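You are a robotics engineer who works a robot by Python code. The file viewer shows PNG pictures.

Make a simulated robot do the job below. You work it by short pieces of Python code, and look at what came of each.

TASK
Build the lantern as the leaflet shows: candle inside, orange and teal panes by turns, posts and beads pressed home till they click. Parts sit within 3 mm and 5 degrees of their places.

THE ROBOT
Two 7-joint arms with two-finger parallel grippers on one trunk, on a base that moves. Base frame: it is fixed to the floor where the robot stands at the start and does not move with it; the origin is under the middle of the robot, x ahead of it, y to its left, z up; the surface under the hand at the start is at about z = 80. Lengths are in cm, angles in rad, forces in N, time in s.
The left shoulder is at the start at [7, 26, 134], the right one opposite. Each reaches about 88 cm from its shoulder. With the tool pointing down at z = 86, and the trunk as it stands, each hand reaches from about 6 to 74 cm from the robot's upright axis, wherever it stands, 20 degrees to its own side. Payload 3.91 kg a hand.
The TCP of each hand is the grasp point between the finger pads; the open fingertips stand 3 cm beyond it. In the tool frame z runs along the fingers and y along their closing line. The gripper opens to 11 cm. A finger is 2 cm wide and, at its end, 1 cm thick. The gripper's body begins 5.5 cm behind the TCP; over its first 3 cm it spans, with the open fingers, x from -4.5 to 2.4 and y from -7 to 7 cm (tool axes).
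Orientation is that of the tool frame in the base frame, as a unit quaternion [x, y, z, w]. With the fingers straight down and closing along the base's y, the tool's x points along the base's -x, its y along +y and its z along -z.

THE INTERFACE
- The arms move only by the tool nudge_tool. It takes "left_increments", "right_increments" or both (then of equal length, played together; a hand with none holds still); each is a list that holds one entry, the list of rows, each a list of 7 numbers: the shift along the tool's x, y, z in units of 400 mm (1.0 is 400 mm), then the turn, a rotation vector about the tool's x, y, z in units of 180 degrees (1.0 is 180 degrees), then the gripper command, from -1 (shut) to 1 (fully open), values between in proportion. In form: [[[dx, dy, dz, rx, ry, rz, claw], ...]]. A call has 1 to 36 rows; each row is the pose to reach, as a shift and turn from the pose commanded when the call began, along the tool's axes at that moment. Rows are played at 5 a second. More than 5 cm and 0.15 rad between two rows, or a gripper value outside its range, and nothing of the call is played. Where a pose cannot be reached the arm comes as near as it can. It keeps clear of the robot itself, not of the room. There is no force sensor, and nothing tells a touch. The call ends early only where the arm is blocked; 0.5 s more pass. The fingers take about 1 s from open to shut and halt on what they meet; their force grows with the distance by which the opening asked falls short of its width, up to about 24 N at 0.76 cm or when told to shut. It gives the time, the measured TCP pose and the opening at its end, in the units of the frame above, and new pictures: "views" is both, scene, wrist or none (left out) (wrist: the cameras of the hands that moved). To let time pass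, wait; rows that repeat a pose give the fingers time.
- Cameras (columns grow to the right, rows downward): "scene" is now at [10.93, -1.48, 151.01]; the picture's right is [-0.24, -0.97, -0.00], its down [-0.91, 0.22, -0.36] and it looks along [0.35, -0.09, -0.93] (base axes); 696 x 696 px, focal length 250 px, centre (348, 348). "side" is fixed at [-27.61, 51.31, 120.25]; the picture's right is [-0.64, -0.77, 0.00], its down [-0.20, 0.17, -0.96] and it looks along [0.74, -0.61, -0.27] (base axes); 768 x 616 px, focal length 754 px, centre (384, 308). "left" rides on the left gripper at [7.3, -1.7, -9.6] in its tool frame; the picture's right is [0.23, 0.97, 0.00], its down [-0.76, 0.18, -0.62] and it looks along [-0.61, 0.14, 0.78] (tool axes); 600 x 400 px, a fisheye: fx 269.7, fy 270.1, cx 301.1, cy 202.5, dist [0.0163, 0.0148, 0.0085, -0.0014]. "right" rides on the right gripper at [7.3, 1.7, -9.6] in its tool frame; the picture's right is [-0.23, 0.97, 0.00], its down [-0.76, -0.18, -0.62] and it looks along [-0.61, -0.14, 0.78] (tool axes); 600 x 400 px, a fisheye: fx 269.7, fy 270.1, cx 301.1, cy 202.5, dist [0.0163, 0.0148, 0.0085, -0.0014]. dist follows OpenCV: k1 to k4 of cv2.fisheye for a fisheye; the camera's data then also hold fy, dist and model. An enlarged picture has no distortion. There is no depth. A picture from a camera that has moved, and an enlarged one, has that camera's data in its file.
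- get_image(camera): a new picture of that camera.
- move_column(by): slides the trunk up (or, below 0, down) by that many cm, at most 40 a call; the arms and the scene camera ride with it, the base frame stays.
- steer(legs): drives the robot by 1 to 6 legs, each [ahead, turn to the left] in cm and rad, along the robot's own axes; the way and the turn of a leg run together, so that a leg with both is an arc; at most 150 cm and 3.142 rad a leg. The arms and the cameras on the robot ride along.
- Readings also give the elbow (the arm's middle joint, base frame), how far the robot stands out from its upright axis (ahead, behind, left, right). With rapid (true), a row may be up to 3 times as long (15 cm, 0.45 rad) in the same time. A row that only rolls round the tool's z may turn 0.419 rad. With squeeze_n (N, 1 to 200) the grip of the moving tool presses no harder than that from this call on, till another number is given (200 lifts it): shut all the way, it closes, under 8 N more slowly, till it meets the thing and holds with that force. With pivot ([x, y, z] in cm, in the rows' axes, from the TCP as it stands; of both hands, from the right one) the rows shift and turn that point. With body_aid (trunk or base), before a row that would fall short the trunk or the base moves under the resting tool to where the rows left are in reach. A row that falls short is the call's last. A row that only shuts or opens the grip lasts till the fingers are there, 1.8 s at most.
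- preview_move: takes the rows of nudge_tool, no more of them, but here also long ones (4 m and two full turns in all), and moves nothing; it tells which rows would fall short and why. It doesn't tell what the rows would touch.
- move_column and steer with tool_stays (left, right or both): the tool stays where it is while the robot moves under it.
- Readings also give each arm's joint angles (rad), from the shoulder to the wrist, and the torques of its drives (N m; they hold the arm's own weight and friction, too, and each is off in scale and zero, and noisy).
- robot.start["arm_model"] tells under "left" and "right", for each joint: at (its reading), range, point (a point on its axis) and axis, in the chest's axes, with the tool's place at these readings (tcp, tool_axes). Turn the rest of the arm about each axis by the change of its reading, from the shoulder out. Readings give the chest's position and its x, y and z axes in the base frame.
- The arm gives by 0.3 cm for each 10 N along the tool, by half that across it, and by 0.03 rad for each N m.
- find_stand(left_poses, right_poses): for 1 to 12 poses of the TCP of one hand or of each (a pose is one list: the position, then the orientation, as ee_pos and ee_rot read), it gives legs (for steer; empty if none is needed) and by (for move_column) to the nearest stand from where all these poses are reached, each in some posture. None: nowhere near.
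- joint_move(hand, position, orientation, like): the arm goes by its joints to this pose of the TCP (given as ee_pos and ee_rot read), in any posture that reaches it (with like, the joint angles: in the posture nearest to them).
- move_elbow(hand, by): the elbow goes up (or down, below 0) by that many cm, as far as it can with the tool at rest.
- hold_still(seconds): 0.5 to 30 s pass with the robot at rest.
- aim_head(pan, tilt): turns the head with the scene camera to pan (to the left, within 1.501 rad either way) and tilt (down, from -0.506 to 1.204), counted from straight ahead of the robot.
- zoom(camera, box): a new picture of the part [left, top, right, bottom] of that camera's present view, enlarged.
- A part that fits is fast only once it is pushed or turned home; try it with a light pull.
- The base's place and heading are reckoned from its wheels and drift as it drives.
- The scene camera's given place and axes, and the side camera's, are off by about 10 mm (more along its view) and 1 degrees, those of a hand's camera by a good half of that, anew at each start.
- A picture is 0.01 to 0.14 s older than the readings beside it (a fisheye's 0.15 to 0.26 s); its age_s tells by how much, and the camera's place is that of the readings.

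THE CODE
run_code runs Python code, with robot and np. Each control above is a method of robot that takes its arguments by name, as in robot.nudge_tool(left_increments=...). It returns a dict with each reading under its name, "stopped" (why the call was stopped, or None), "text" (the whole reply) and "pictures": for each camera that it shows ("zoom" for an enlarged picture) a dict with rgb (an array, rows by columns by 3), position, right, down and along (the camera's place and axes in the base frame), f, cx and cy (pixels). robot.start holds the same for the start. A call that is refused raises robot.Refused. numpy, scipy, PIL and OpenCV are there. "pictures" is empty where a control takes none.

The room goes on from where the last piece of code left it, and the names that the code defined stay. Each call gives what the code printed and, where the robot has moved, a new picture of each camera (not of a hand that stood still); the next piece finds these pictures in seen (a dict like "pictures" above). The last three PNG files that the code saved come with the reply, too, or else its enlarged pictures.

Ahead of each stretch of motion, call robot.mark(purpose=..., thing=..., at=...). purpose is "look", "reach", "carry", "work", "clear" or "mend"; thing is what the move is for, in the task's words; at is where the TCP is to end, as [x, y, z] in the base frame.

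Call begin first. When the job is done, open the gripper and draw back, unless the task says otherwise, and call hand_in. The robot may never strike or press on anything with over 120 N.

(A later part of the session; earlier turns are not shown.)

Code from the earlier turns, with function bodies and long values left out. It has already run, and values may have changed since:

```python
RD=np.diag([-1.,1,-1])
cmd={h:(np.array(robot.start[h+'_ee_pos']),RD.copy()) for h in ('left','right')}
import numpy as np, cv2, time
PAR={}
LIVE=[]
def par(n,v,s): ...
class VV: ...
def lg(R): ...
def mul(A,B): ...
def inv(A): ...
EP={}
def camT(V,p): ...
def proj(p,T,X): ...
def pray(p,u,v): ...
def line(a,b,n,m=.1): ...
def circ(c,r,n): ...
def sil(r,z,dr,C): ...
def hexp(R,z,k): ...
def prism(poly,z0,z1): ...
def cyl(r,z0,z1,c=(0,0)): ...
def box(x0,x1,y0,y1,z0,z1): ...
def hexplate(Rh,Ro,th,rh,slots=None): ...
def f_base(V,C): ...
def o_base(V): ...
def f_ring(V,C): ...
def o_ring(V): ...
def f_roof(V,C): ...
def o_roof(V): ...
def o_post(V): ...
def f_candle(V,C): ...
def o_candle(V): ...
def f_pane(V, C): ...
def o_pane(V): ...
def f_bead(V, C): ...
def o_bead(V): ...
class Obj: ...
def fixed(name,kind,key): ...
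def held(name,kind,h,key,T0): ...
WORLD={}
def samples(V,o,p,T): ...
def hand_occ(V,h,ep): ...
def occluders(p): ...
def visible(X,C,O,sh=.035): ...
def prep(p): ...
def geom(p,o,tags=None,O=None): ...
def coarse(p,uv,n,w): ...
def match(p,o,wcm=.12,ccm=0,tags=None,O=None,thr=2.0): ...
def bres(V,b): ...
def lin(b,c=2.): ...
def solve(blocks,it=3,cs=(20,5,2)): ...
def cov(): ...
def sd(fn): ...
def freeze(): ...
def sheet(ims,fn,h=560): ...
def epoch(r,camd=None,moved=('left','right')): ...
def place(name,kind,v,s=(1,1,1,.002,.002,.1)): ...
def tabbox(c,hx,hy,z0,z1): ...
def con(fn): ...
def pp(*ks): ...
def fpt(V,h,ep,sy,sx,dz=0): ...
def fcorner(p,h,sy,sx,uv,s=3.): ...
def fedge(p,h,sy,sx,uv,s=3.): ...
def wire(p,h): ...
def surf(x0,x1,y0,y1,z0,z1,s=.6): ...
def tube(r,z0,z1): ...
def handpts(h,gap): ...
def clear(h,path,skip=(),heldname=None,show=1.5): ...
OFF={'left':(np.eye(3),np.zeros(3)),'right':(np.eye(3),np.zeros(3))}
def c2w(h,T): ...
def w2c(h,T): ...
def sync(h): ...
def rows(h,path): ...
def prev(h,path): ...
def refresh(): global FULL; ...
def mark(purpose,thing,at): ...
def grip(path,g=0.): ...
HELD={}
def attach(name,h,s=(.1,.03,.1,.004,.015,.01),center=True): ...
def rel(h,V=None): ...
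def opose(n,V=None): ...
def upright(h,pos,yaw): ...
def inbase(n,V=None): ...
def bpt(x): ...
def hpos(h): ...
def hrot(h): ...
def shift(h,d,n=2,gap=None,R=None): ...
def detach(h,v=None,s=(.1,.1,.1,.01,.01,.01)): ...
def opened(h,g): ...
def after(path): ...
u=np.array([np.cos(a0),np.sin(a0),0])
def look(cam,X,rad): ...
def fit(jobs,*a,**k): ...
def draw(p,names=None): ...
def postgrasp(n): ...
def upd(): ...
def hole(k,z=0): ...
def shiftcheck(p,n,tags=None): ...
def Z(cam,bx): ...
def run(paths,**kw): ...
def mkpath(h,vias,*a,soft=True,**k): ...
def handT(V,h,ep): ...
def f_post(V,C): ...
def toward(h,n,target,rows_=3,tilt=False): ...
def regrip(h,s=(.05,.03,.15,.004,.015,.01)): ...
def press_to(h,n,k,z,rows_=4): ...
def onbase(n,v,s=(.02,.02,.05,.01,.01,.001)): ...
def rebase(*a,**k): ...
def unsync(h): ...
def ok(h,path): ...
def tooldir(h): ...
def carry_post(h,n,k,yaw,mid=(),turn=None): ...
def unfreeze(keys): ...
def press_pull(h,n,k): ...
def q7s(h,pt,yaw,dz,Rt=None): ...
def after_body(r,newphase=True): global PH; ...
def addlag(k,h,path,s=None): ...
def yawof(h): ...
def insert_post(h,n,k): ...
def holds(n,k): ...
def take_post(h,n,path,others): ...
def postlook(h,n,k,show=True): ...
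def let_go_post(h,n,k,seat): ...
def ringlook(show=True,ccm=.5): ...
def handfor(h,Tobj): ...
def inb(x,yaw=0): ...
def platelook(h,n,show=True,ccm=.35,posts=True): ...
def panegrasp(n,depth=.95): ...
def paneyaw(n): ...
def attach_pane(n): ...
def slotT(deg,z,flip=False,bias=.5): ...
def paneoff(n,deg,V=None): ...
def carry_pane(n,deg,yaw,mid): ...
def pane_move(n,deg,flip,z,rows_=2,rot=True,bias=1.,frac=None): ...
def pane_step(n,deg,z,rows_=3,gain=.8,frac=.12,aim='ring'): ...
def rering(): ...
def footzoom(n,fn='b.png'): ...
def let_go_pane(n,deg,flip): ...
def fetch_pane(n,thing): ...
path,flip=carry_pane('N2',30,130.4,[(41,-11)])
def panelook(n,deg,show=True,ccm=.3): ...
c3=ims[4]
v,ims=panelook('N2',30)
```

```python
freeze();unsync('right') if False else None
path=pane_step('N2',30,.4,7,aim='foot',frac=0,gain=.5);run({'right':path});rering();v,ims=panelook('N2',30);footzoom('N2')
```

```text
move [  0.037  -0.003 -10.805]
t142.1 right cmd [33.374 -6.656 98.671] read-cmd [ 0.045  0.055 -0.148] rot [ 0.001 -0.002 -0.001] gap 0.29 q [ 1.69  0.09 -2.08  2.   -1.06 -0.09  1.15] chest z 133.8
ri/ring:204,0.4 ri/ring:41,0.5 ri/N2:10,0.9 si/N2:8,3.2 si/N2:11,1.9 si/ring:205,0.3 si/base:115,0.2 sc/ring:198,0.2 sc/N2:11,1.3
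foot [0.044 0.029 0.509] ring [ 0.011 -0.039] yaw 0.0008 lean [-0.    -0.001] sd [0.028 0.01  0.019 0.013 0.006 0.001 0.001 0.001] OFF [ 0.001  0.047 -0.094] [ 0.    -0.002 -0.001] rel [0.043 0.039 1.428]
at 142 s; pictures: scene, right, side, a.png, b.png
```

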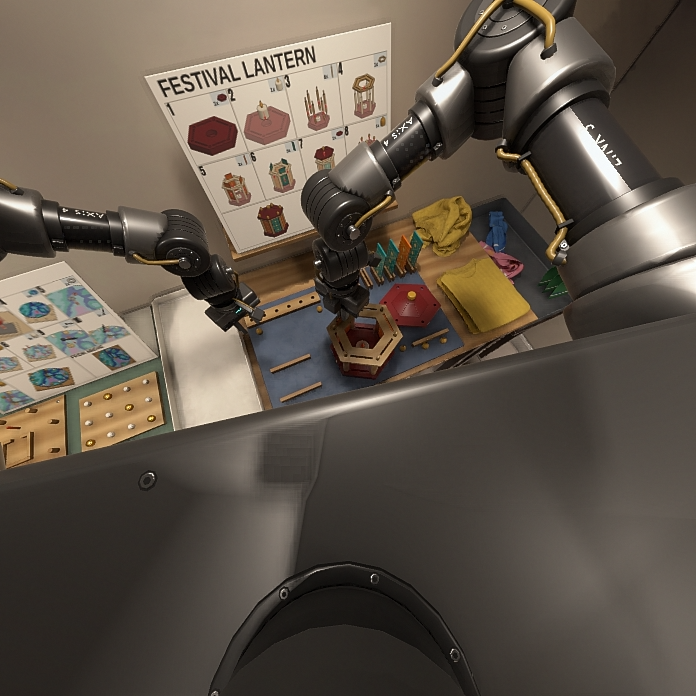

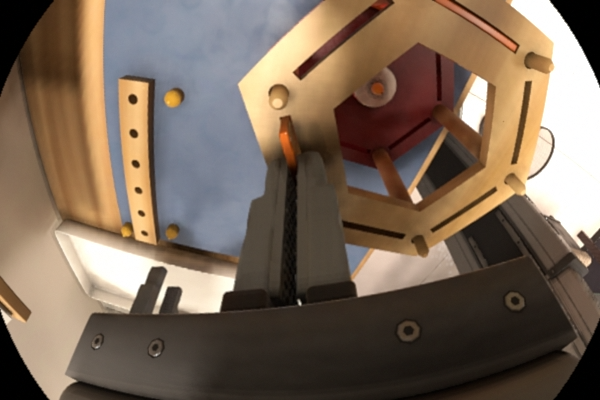

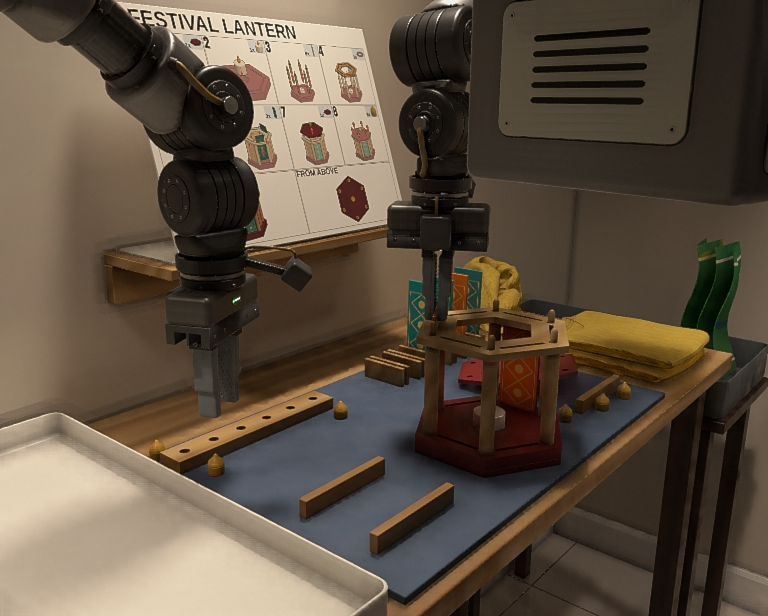

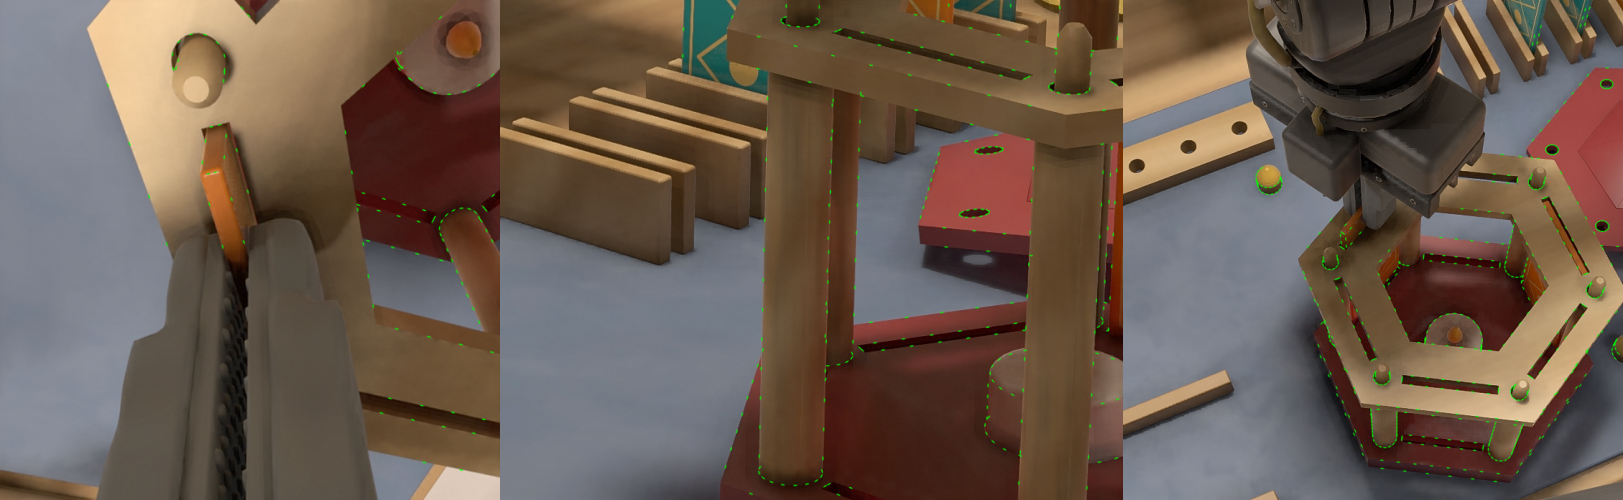

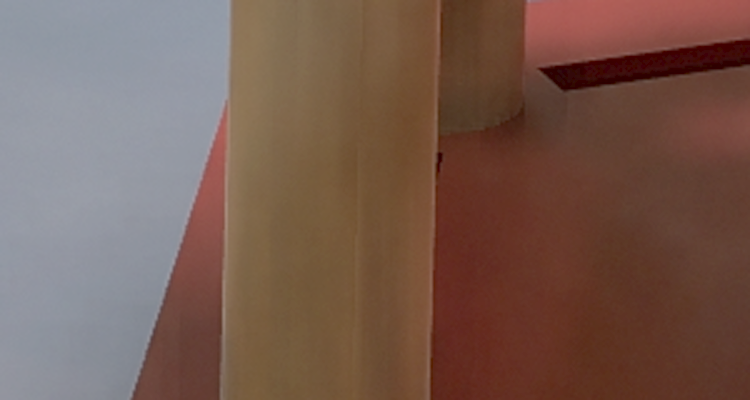

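```python
LIVE[:]=[]
run({'right':pane_step('N2',30,-.17,2,aim='foot',frac=0,gain=.5)});rering();regrip('right',(.02,.02,.04,.003,.004,.003));v,ims=panelook('N2',30,False);print(EP[max(EP)]['r']['right_joint torques'],EP[max(EP)-1]['r']['right_joint torques'])
sheet([draw(ims[0]),draw(ims[4])],'a.png',500)
```

```text
move [-0.025  0.007 -0.679]
t143.0 right cmd [33.349 -6.649 97.992] read-cmd [ 0.055  0.034 -0.056] rot [ 0.    -0.002 -0.001] gap 0.29 q [ 1.68  0.08 -2.09  1.99 -1.06 -0.1   1.14] chest z 133.8
ri/ring:200,0.4 ri/ring:42,0.5 ri/N2:8,0.9 si/N2:9,0.3 si/N2:10,0.5 si/ring:205,0.2 si/base:116,0.2 sc/ring:196,0.2 sc/N2:7,0.6
foot [-0.026 -0.015 -0.112] ring [-0.015 -0.075] yaw 0.0006 lean [ 0.002 -0.001] sd [0.046 0.015 0.019 0.012 0.006 0.002 0.003 0.001] OFF [-0.039  0.033 -0.023] [ 0.002 -0.004 -0.002] rel [0.04  0.043 1.434]
[14.64, 0.56, 6.97, 0.18, -0.03, 0.14, -0.11] [14.59, 1.79, 6.68, 1.23, -0.02, 0.03, -0.04]
at 143 s; pictures: scene, right, side, a.png
```

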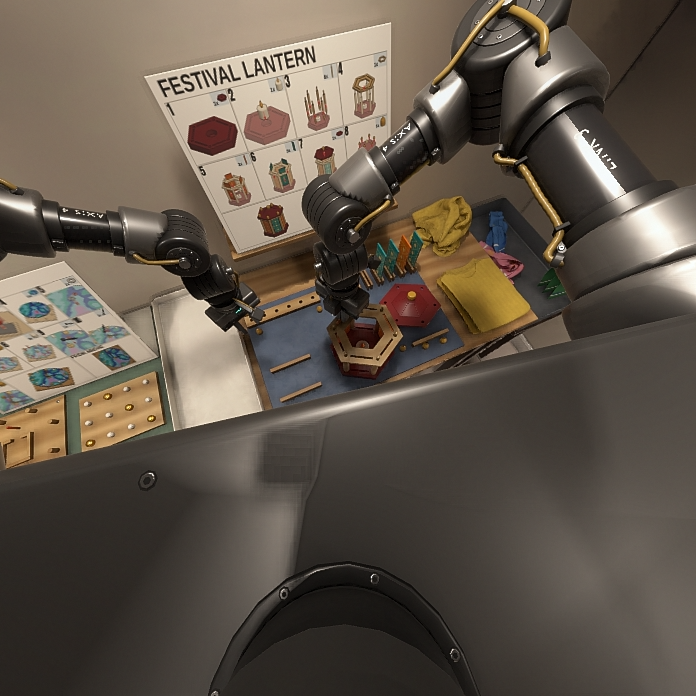

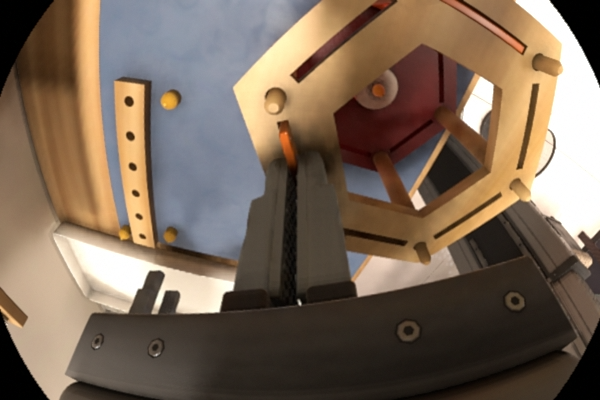

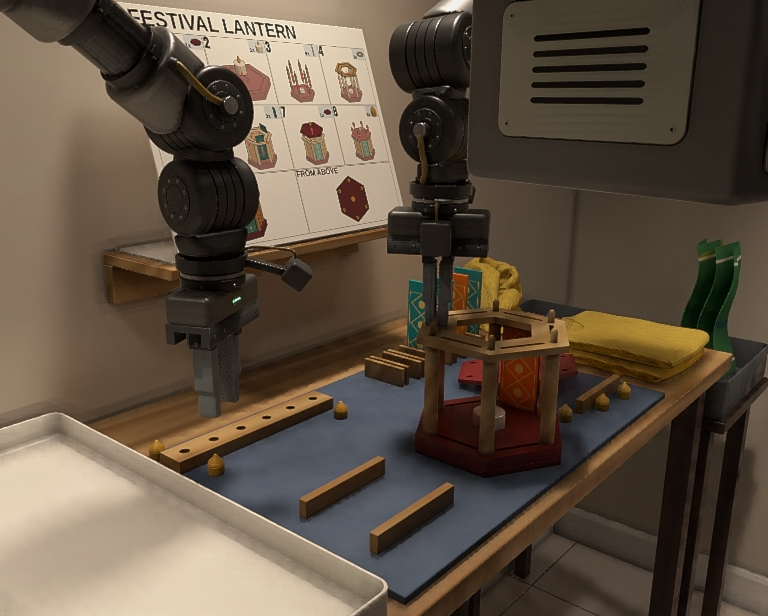

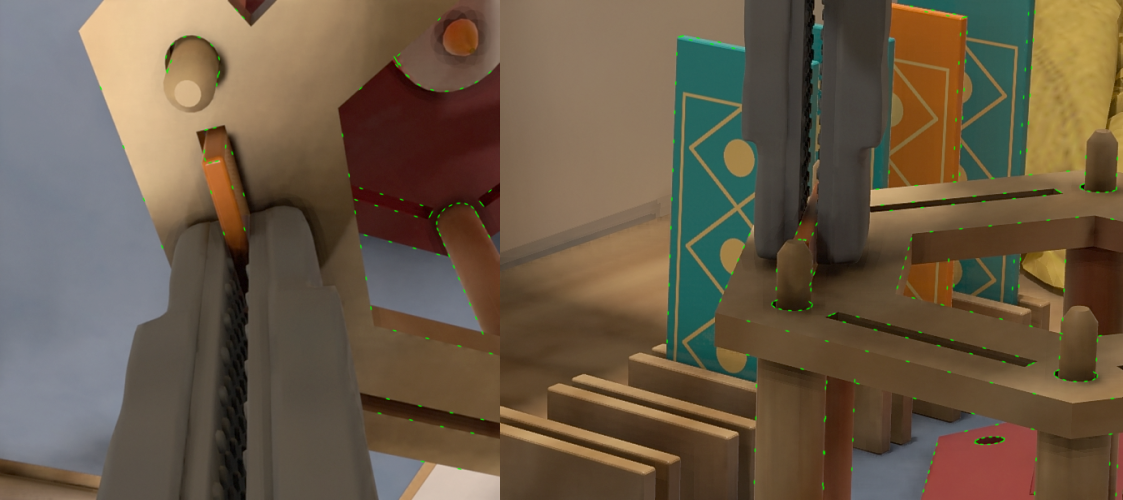

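```python
LIVE[:]=[];let_go_pane('N2',30,flip)
```

```text
t143.8 right cmd [33.349 -6.649 97.992] read-cmd [ 0.069  0.04  -0.075] rot [ 0.001 -0.001 -0.001] gap 2.2 q [ 1.68  0.08 -2.09  1.99 -1.06 -0.1   1.14] chest z 133.8
at 144 s; pictures: scene, right, side, a.png
```

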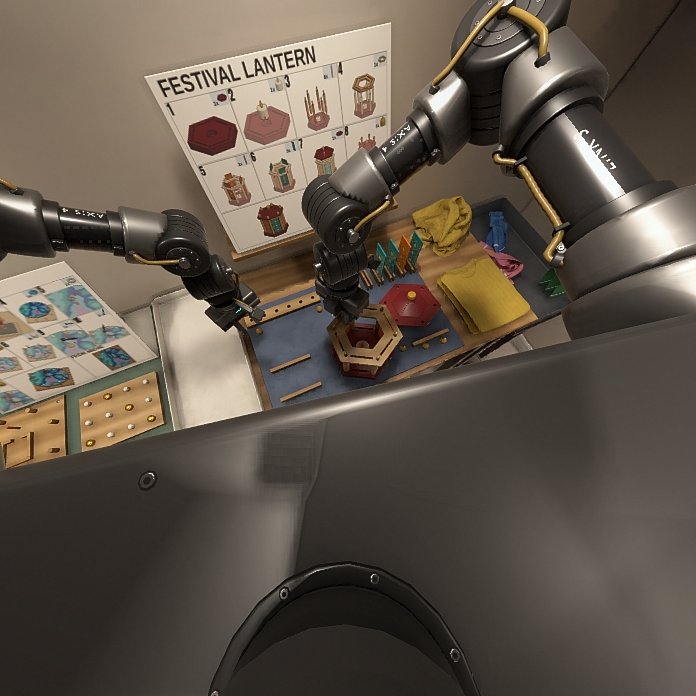

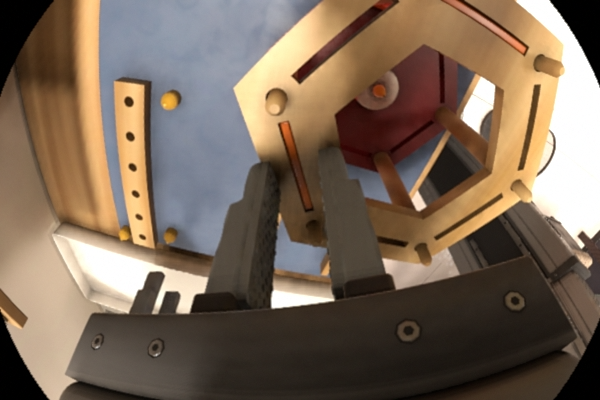

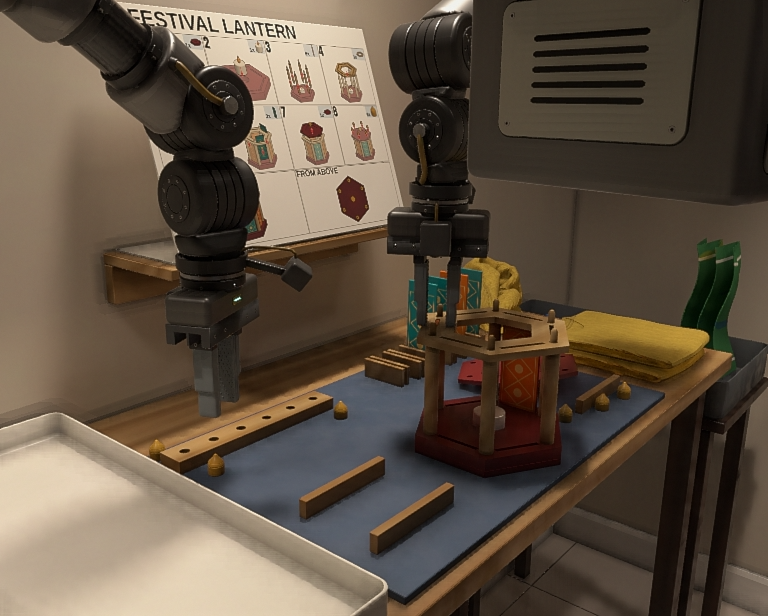

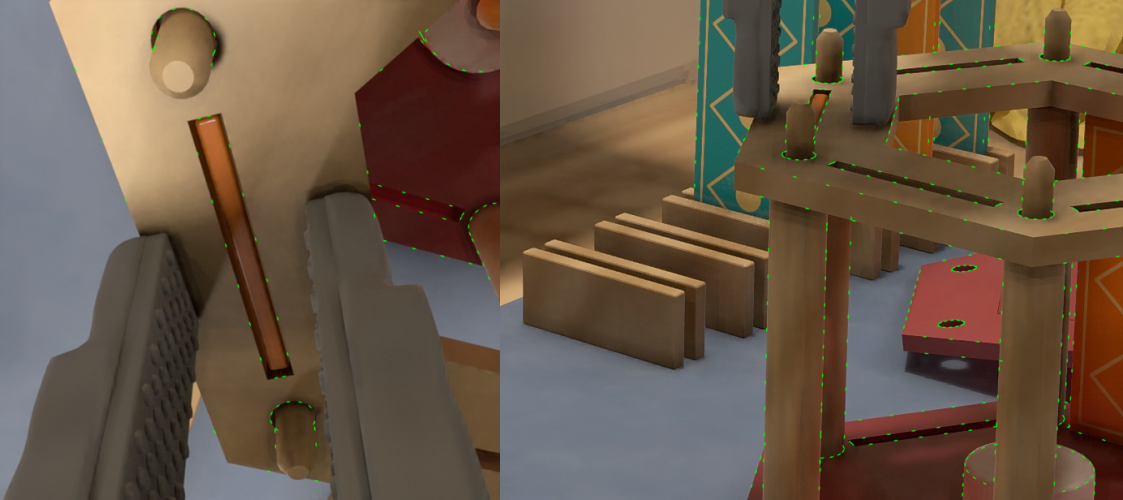

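```python
_pg=panegrasp
def panegrasp(n,depth=.85): return _pg(n,depth)
def carry_pane(n,deg,yaw,mid):
    flip=abs(((np.degrees(PAR[WORLD['base'].key][5])+deg-90-yaw)+180)%360-180)>90
    unsync('right');R1,p1=handfor('right',slotT(deg,12.4,flip));p0=hpos('right')
    path=mkpath('right',[p0+[0,0,6],p0-6.5*u+[0,0,12.5]]+[[m[0],m[1],p1[2]+2.4] for m in mid]+[p1+[0,0,2.4],p1],R1,blend=2.5,v=3.,w=.145,rs=(.15,.91),turn=1)
    k=next(i for i,x in enumerate(path) if x[0][2]>path[0][0][2]+3.2);c=clear('right',path[k:],heldname=n)
    print(len(path),p1,c,clear('right',path[:k],skip=[n]));assert min(c.values())>.4;return path,flip
a=fetch_pane('N5','orange pane')
path,flip=carry_pane('N5',150,70.4,[]);ok('right',path)
mark('carry','orange pane',path[-1][0]-[0,0,12.5]);run({'right':path});rering();v,ims=panelook('N5',150,ccm=.4)
```

```text
23 {'N5': 0.6, 'N4': 1.16}
t149.3 right cmd [ 54.139 -29.908  96.098] read-cmd [-0.009  0.157 -0.1  ] rot [0.002 0.    0.   ] gap 0.29 q [ 1.57  0.45 -2.08  1.2  -1.09  0.18  2.18] chest z 134.24
ri/N5:30,0.8 ri/N3:10,1.5 ri/N4:49,0.9 ri/N6:49,0.5
in hand [0.038 0.07  1.549] [-0.001  0.015  0.008] gap 0.29
21 [ 22.134  -8.692 110.591] {'*P4': 0.18, '*ring': 0.59, '*P2': 0.82, '*P6': 0.84, '*N1': 1.19} {}
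Traceback (most recent call last):
  File "code79", line 11, in <module>
    path,flip=carry_pane('N5',150,70.4,[]);ok('right',path)
              ~~~~~~~~~~^^^^^^^^^^^^^^^^^^
  File "code79", line 9, in carry_pane
    print(len(path),p1,c,clear('right',path[:k],skip=[n]));assert min(c.values())>.4;return path,flip
                                                                  ^^^^^^^^^^^^^^^^^^
AssertionError
at 149 s; pictures: scene, right, side, 721_zoom.png
```

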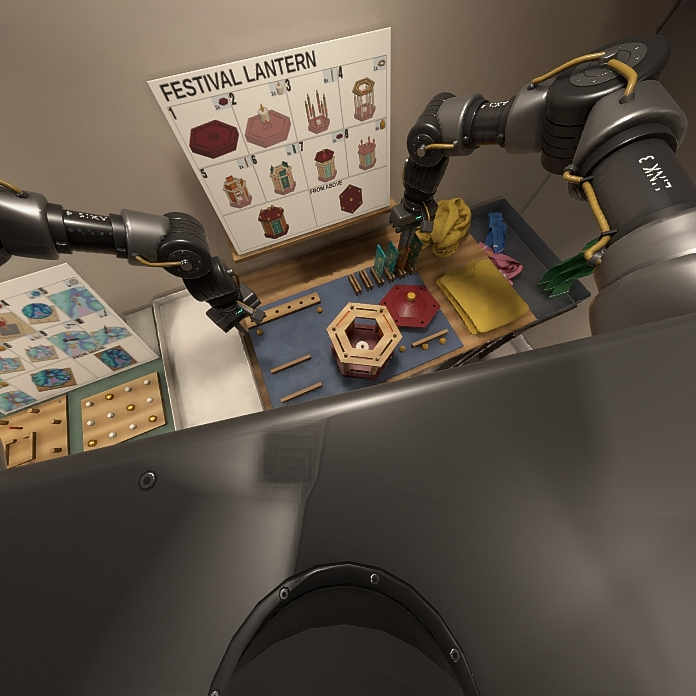

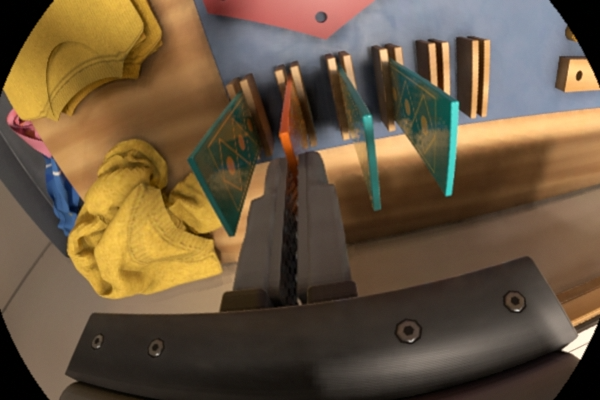

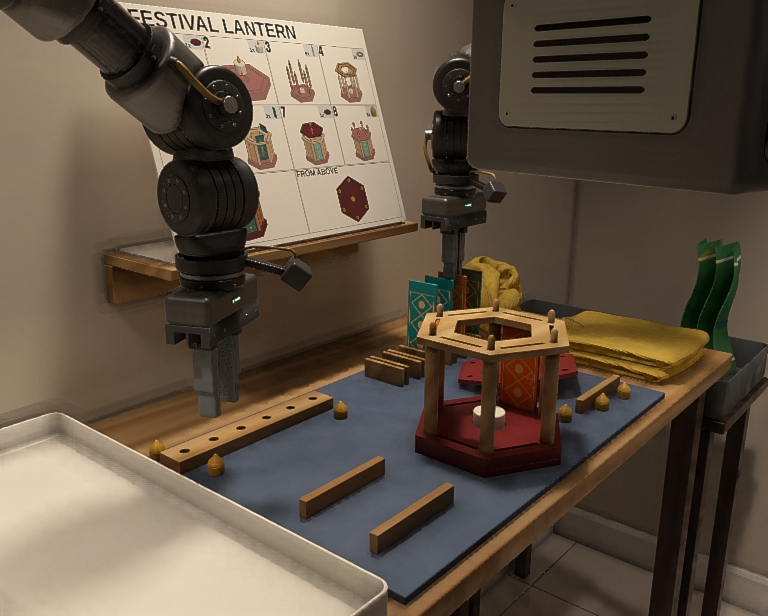

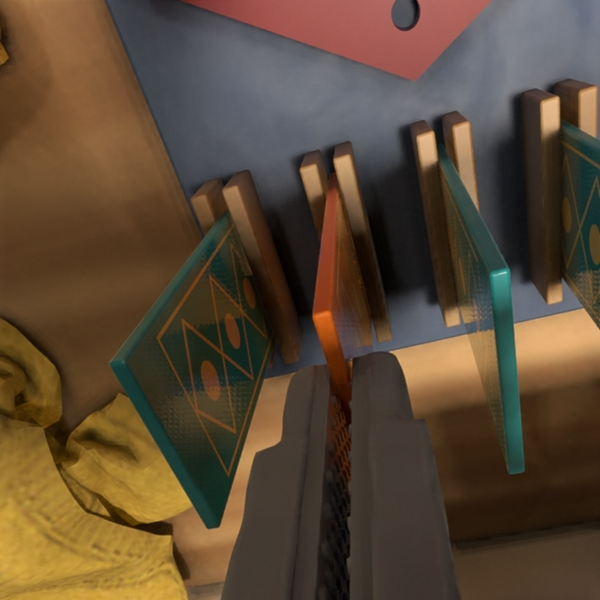

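```python
path,flip=carry_pane('N5',150,70.4,[(38,-22)]);ok('right',path)
mark('carry','orange pane',path[-1][0]-[0,0,12.5]);run({'right':path});rering();v,ims=panelook('N5',150,ccm=.4)
```

```text
22 [ 22.134  -8.692 110.591] {'*ring': 0.59, '*P2': 0.82, '*P6': 0.84} {}
Traceback (most recent call last):
  File "code80", line 2, in <module>
    path,flip=carry_pane('N5',150,70.4,[(38,-22)]);ok('right',path)
                                                   ~~^^^^^^^^^^^^^^
  File "code37", line 12, in ok
    if not t.startswith('every'): raise RuntimeError(t)
                                  ^^^^^^^^^^^^^^^^^^^^^
RuntimeError: right hand would fall short: row 19 (row 19: the arm would meet the robot's body; short by 0.4 cm and 0.0 rad; another posture of the arm reaches the last pose; )
at 149 s; pictures: scene, side
```

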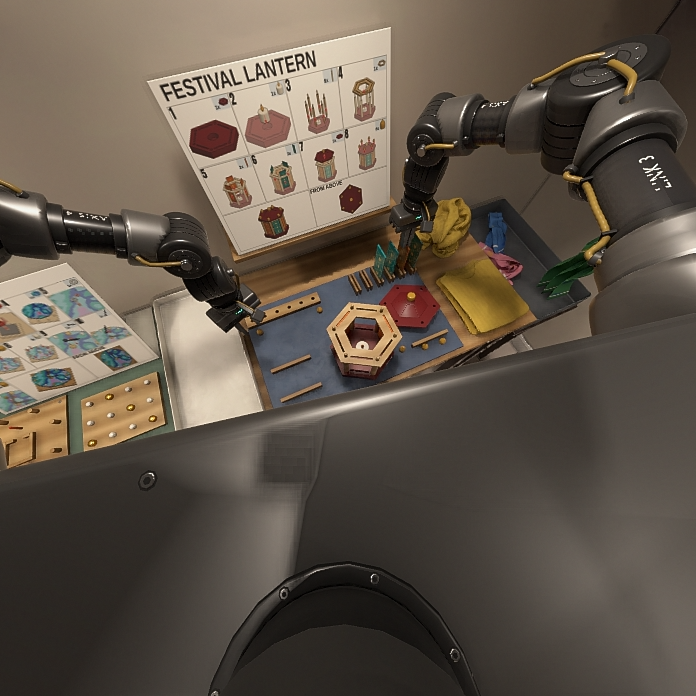

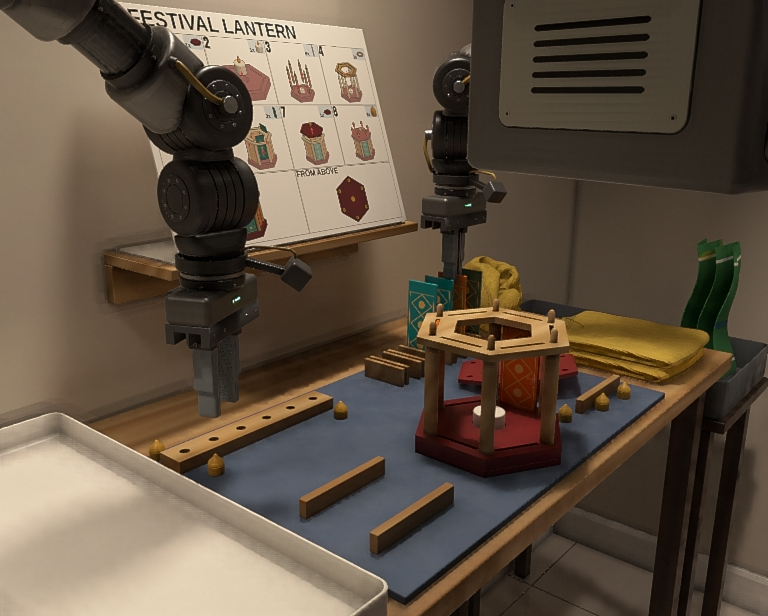

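```python
mark('carry','orange pane',[22.1,-8.7,98]);c_old={h:(cmd[h][0].copy(),cmd[h][1].copy()) for h in cmd};z_old=EP[max(EP)]['r']['chest position'][2]
r=robot.move_column(by=8.);print(r['text'])
after_body(r,False)
for h in cmd:
    print(h,cmd[h][0]-c_old[h][0]);cmd[h]=(c_old[h][0]+[0,0,8.],c_old[h][1])
unsync('right');unsync('left')
R1,p1=handfor('right',slotT(150,12.4,flip));p0=hpos('right')
path=mkpath('right',[p0-6.5*u+[0,0,5],[38,-22,p1[2]+2.4],p1+[0,0,2.4],p1],R1,blend=2.5,v=3.,w=.145,rs=(.05,.9),turn=1)
print(len(path),clear('right',path,heldname='N5'),prev('right',path))
```

```text
t: 150.8
left_ee_pos: [39.54, 18.18, 100.08]
left_ee_rot: [-0.302, 0.953, 0.0, 0.002]
left_finger_gap: 3.14
left_joint angles: [1.566, 0.36, -2.201, 1.81, -0.953, -0.148, -2.693]
left_joint torques: [22.18, -0.06, 6.33, 0.85, -0.1, 0.03, -0.2]
left_elbow: [36.02, 36.93, 140.41]
right_ee_pos: [54.2, -29.89, 103.94]
right_ee_rot: [-0.091, 0.996, 0.001, 0.0]
right_finger_gap: 0.29
right_joint angles: [1.56, 0.45, -2.073, 1.192, -1.089, 0.173, 2.175]
right_joint torques: [18.26, 0.73, 6.37, -1.86, -0.17, 0.16, -0.03]
right_elbow: [35.07, -39.83, 140.49]
trunk travel left (down, up): [-93.3, 0.7]
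robot x, y, heading: [-6.89, -0.04, -0.002]
stands out: [66.6, 28.4, 44.4, 48.3]
chest position: [-7.0, -0.05, 142.5]
chest axes: [[1.0, -0.0001, -0.0005], [0.0001, 1.0, 0.0], [0.0005, 0.0, 1.0]]
head pan, tilt: [-0.241, 1.206]
left [ 39.572  18.228 100.019]
right [ 54.268 -29.867 103.913]
left [0.122 0.218 8.019]
right [0.129 0.041 7.815]
19 {'*ring': 0.59, '*P2': 0.82, '*P6': 0.84} every row is in reach
at 151 s; pictures: scene, right, left, side
```

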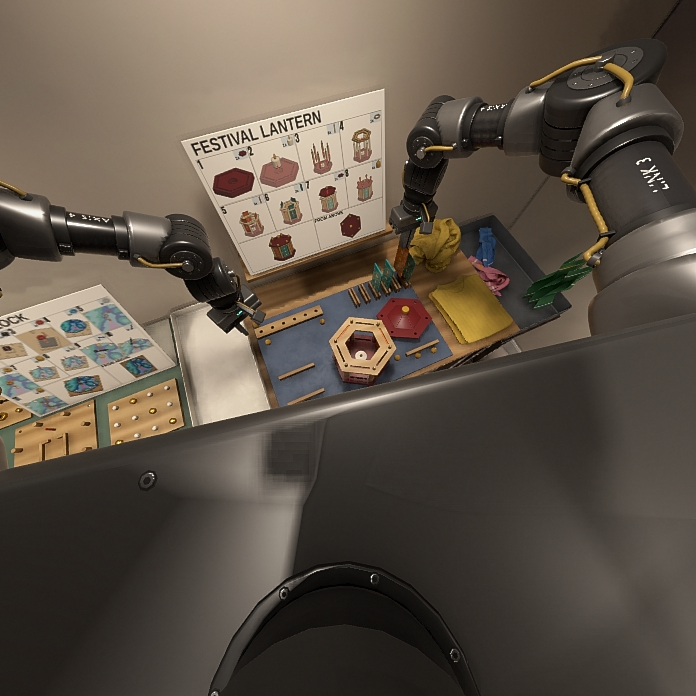

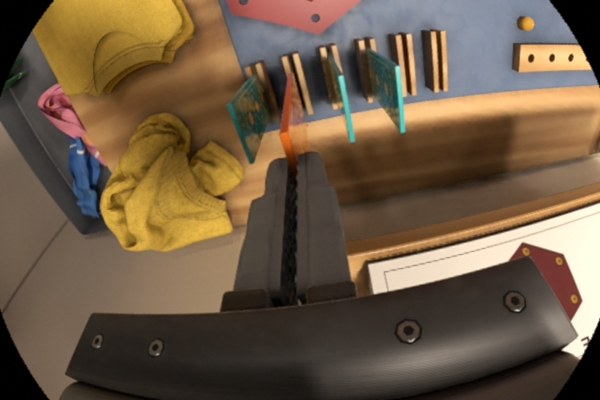

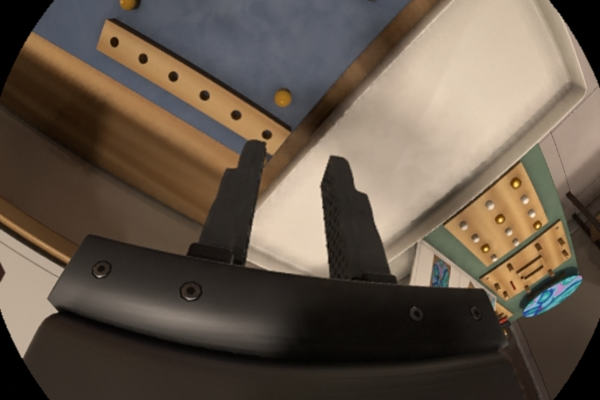

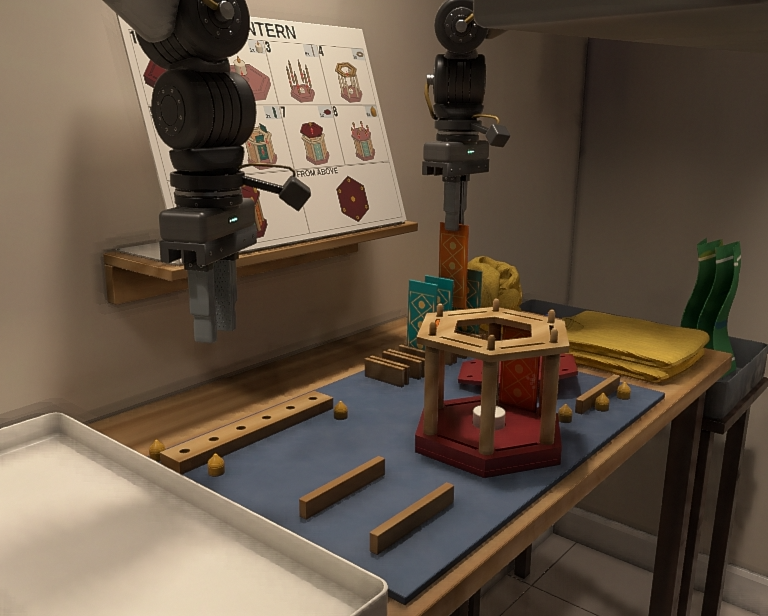

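```python
run({'right':path});rering();v,ims=panelook('N5',150,ccm=.4)
```

```text
t155.1 right cmd [ 22.176  -8.696 110.578] read-cmd [-0.038  0.243  0.021] rot [-0.001  0.    -0.002] gap 0.29 q [ 1.72  0.01 -2.    2.44 -1.17 -0.23  2.7 ] chest z 142.34
ri/ring:212,0.4 ri/ring:49,0.7 ri/N5:46,0.7 ri/N5:23,0.6 si/N5:41,0.5 si/N5:30,1.4 si/ring:189,0.3 si/base:117,0.2 sc/ring:78,0.3
foot [ 0.361 -0.006 12.339] ring [0.337 0.023] yaw -0.006 lean [-0.014  0.001] sd [0.014 0.021 0.01  0.011 0.015 0.002 0.001 0.001] OFF [-0.006  0.124  0.018] [-0.002  0.002 -0.002] rel [-0.007  0.028  1.64 ]
at 155 s; pictures: scene, right, side, a.png
```

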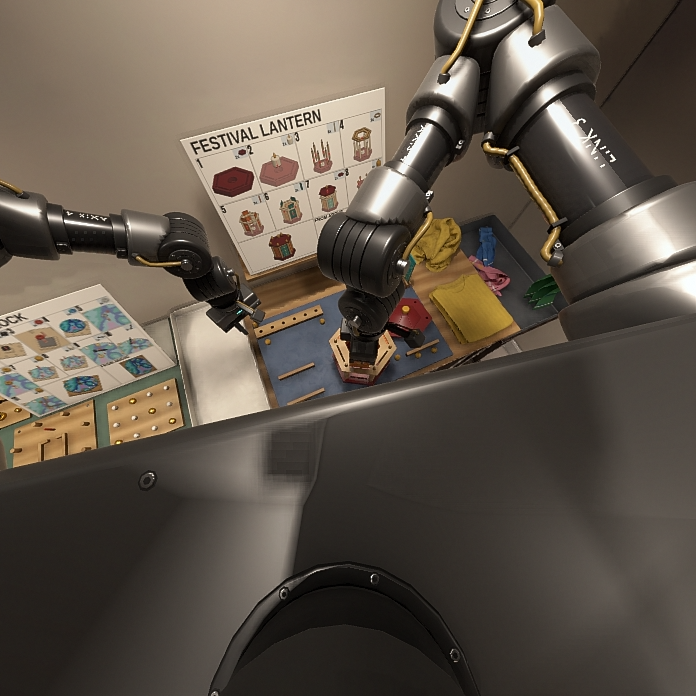

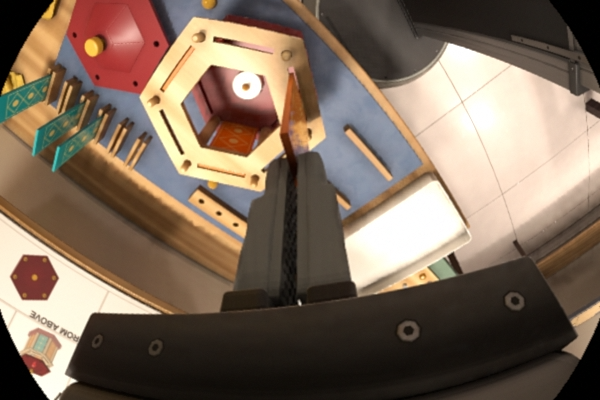

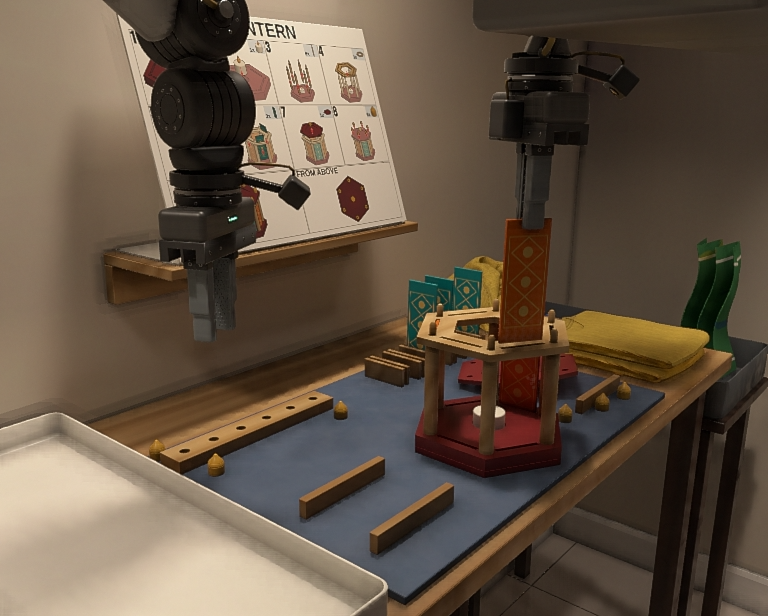

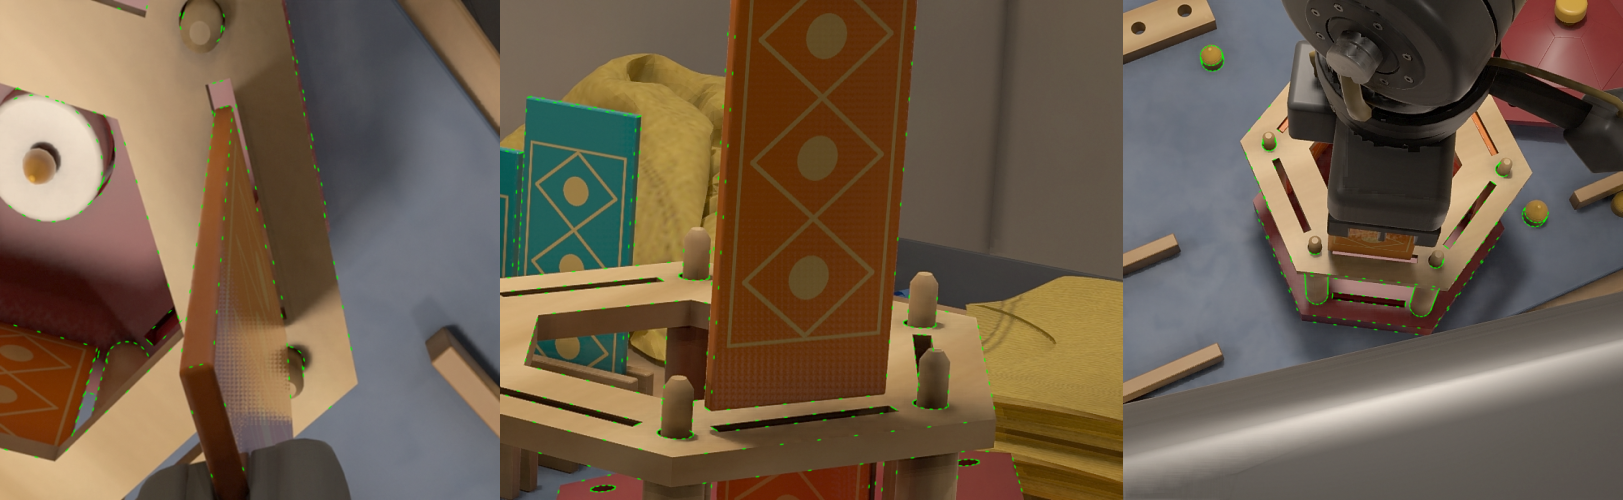

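```python
def attach_pane(n):
    V=VV();R,t=mul(inv(handT(V,'right',max(EP))),opose(n));t=t.copy();t[1]=.03;R=RD.copy()
    key='g_%s_%d'%(n,max(EP));par(key,np.zeros(6),(.12,.06,.12,.008,.008,.008));WORLD[n]=held(n,'pane','right',key,(R,t));WORLD[n].key=key;HELD['right']=n
def feed_pane(n,deg,flip,v):
    for it in range(3):
        lean=np.abs(v[5:]).max();e=np.abs(v[3:5]).max()
        if e<.1 and lean<.008 and v[2]<12.3: break
        freeze();z=max(12.0,min(12.15,v[2]-.1))
        run({'right':pane_move(n,deg,flip,z) if lean>=.008 else pane_step(n,deg,z,2,gain=.75 if e>.15 else .55,frac=0)});v,ims=panelook(n,deg,False)
    else: raise RuntimeError('not lined up')
    freeze();run({'right':pane_step(n,deg,11.4,2,gain=.55)});rering();v,ims=panelook(n,deg);return v
v=feed_pane('N5',150,flip,v)
```

```text
move [ 0.002 -0.131 -0.187] [-0.013  0.007  0.007]
t156.1 right cmd [ 22.178  -8.827 110.39 ] read-cmd [-0.002  0.025  0.034] rot [ 0.004 -0.003  0.   ] gap 0.29 q [ 1.71  0.01 -2.    2.44 -1.17 -0.23  2.68] chest z 142.34
ri/ring:211,0.5 ri/ring:50,0.6 ri/N5:46,0.8 ri/N5:22,0.7 si/N5:41,0.7 si/N5:30,1.2 si/ring:188,0.3 si/base:117,0.2 sc/ring:81,0.3
foot [ 0.056 -0.028 12.133] ring [0.035 0.   ] yaw 0.0027 lean [-0.008  0.001] sd [0.012 0.016 0.008 0.009 0.008 0.001 0.001 0.001] OFF [-0.032  0.065 -0.073] [ 0.005 -0.002 -0.   ] rel [0.019 0.038 1.577]
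move [-0.006 -0.018 -0.733]
t157.1 right cmd [ 22.172  -8.845 109.657] read-cmd [0.046 0.142 0.045] rot [ 0.005 -0.003  0.   ] gap 0.29 q [ 1.69  0.01 -2.01  2.42 -1.18 -0.25  2.67] chest z 142.34
ri/ring:210,0.5 ri/ring:54,0.6 ri/N5:38,1.0 ri/N5:20,0.8 si/N5:33,1.1 si/N5:30,0.9 si/ring:183,0.3 si/base:117,0.2 sc/ring:67,0.3
foot [ 0.11   0.005 11.506] ring [0.089 0.048] yaw 0.0019 lean [-0.005  0.   ] sd [0.013 0.02  0.009 0.009 0.011 0.001 0.001 0.001] OFF [-0.02   0.175  0.045] [ 0.002 -0.001 -0.001] rel [0.012 0.036 1.591]
at 157 s; pictures: scene, right, side, a.png
```

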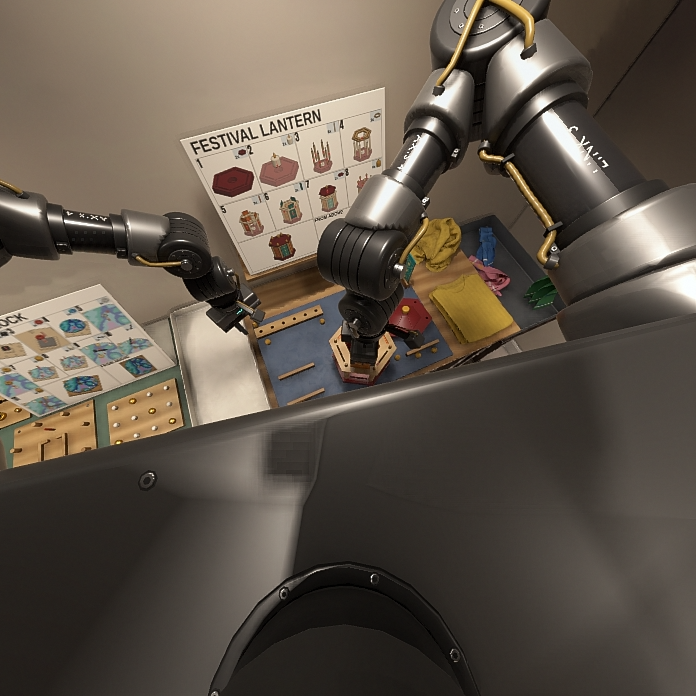

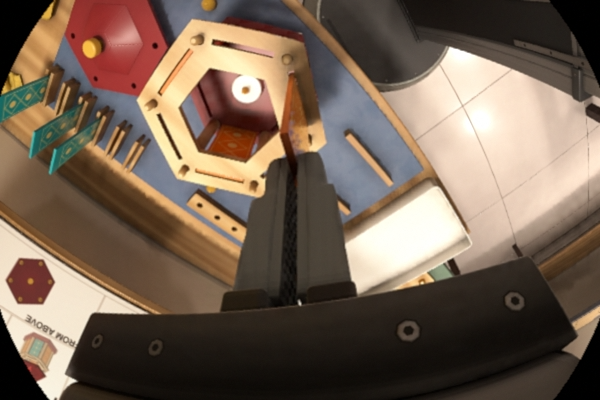

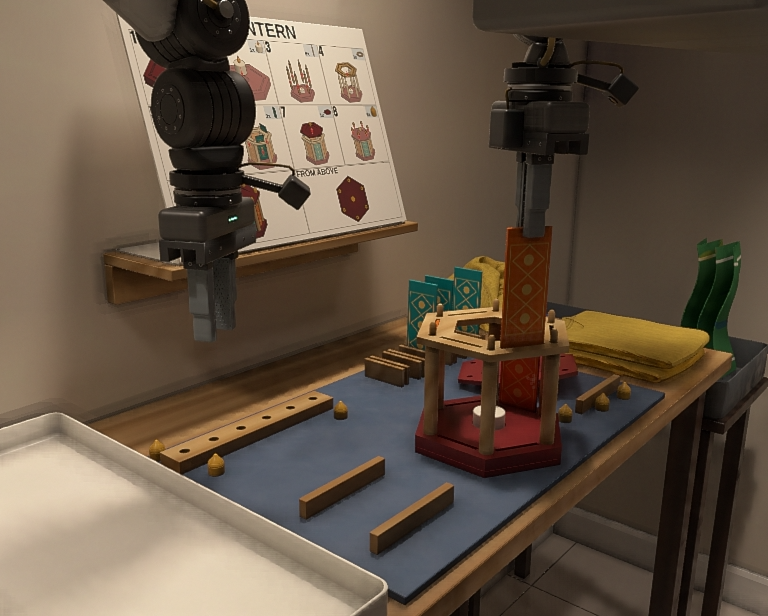

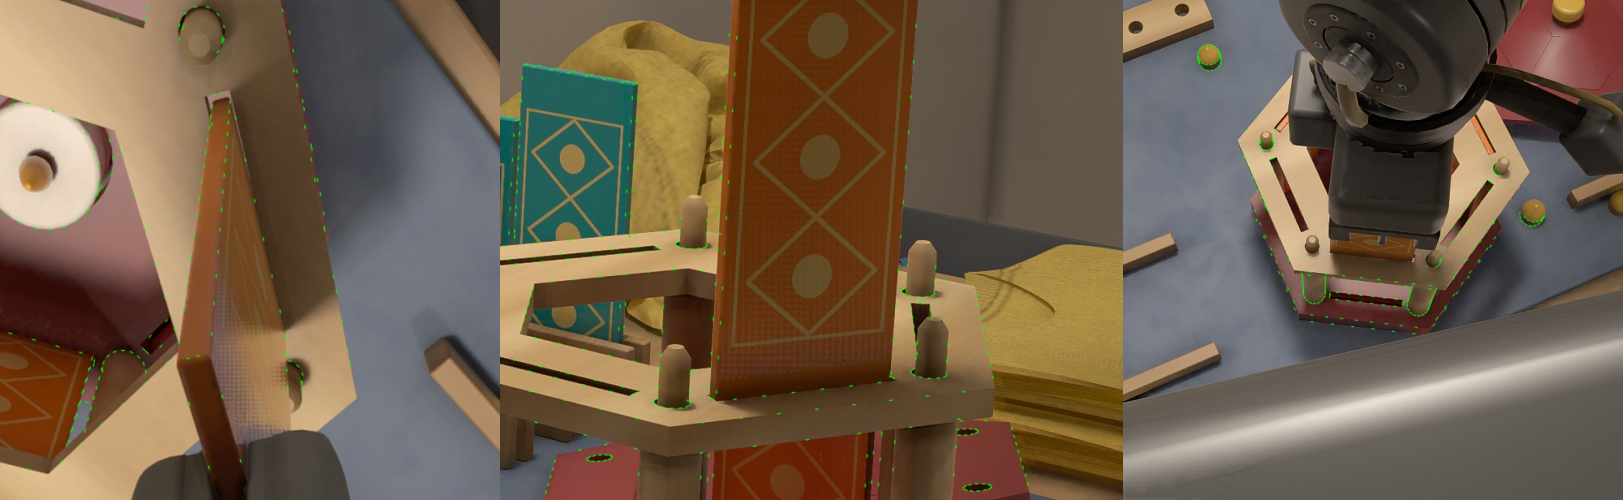

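```python
def seat_pane(n,deg):
    freeze();path=pane_step(n,deg,.45,7,aim='foot',frac=0,gain=.6);ok('right',path);run({'right':path});rering();regrip('right',(.02,.02,.03,.003,.004,.003));v,ims=panelook(n,deg,False);f1=footzoom(n,None)
    LIVE[:]=[];tipgap=v[2]+PAR['dpane'][2]-(PAR['fing'][0]-rel('right')[1][2])-11.805;z=max(-.35,v[2]-tipgap+.04);print('tip gap',tipgap,'to',z)
    run({'right':pane_step(n,deg,z,2,aim='foot',frac=0,gain=.55)});rering();regrip('right',(.02,.02,.04,.003,.004,.003));v,ims=panelook(n,deg,False);LIVE[:]=[]
    sheet([f1,footzoom(n,None)],'b.png',330);return v
v=seat_pane('N5',150)
```

```text
move [ -0.014  -0.058 -11.056]
t158.9 right cmd [22.158 -8.903 98.601] read-cmd [0.011 0.005 0.045] rot [ 0.002 -0.     0.   ] gap 0.29 q [ 1.42  0.03 -2.18  2.18 -1.13 -0.47  2.43] chest z 142.37
ri/ring:174,0.6 ri/ring:37,0.5 ri/N5:10,1.3 si/N5:41,0.5 si/N5:28,0.8 si/ring:182,0.3 si/base:105,0.2 sc/ring:27,0.6
foot [-0.125 -0.043  0.406] ring [-0.072 -0.022] yaw 0.0044 lean [-0.002  0.   ] sd [0.015 0.024 0.011 0.011 0.016 0.002 0.001 0.001] OFF [-0.045 -0.016 -0.043] [0.001 0.001 0.   ] rel [-0.045  0.03   1.553]
tip gap 0.6867860777965209 to -0.24112643439907713
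move [ 0.001  0.073 -0.647]
t159.5 right cmd [22.159 -8.83  97.954] read-cmd [-0.085  0.034  0.034] rot [0.002 0.    0.001] gap 0.29 q [ 1.4   0.03 -2.18  2.16 -1.12 -0.48  2.41] chest z 142.37
ri/ring:173,0.5 ri/ring:35,0.6 ri/N5:8,0.9 si/N5:34,0.5 si/N5:25,1.1 si/ring:180,0.3 si/base:98,0.2 sc/ring:23,0.7
foot [-0.029  0.1   -0.216] ring [0.004 0.067] yaw 0.0071 lean [-0.003 -0.003] sd [0.024 0.039 0.011 0.009 0.013 0.002 0.002 0.003] OFF [-0.117 -0.005  0.005] [0.002 0.002 0.   ] rel [-0.073  0.035  1.57 ]
at 160 s; pictures: scene, right, side, b.png
```

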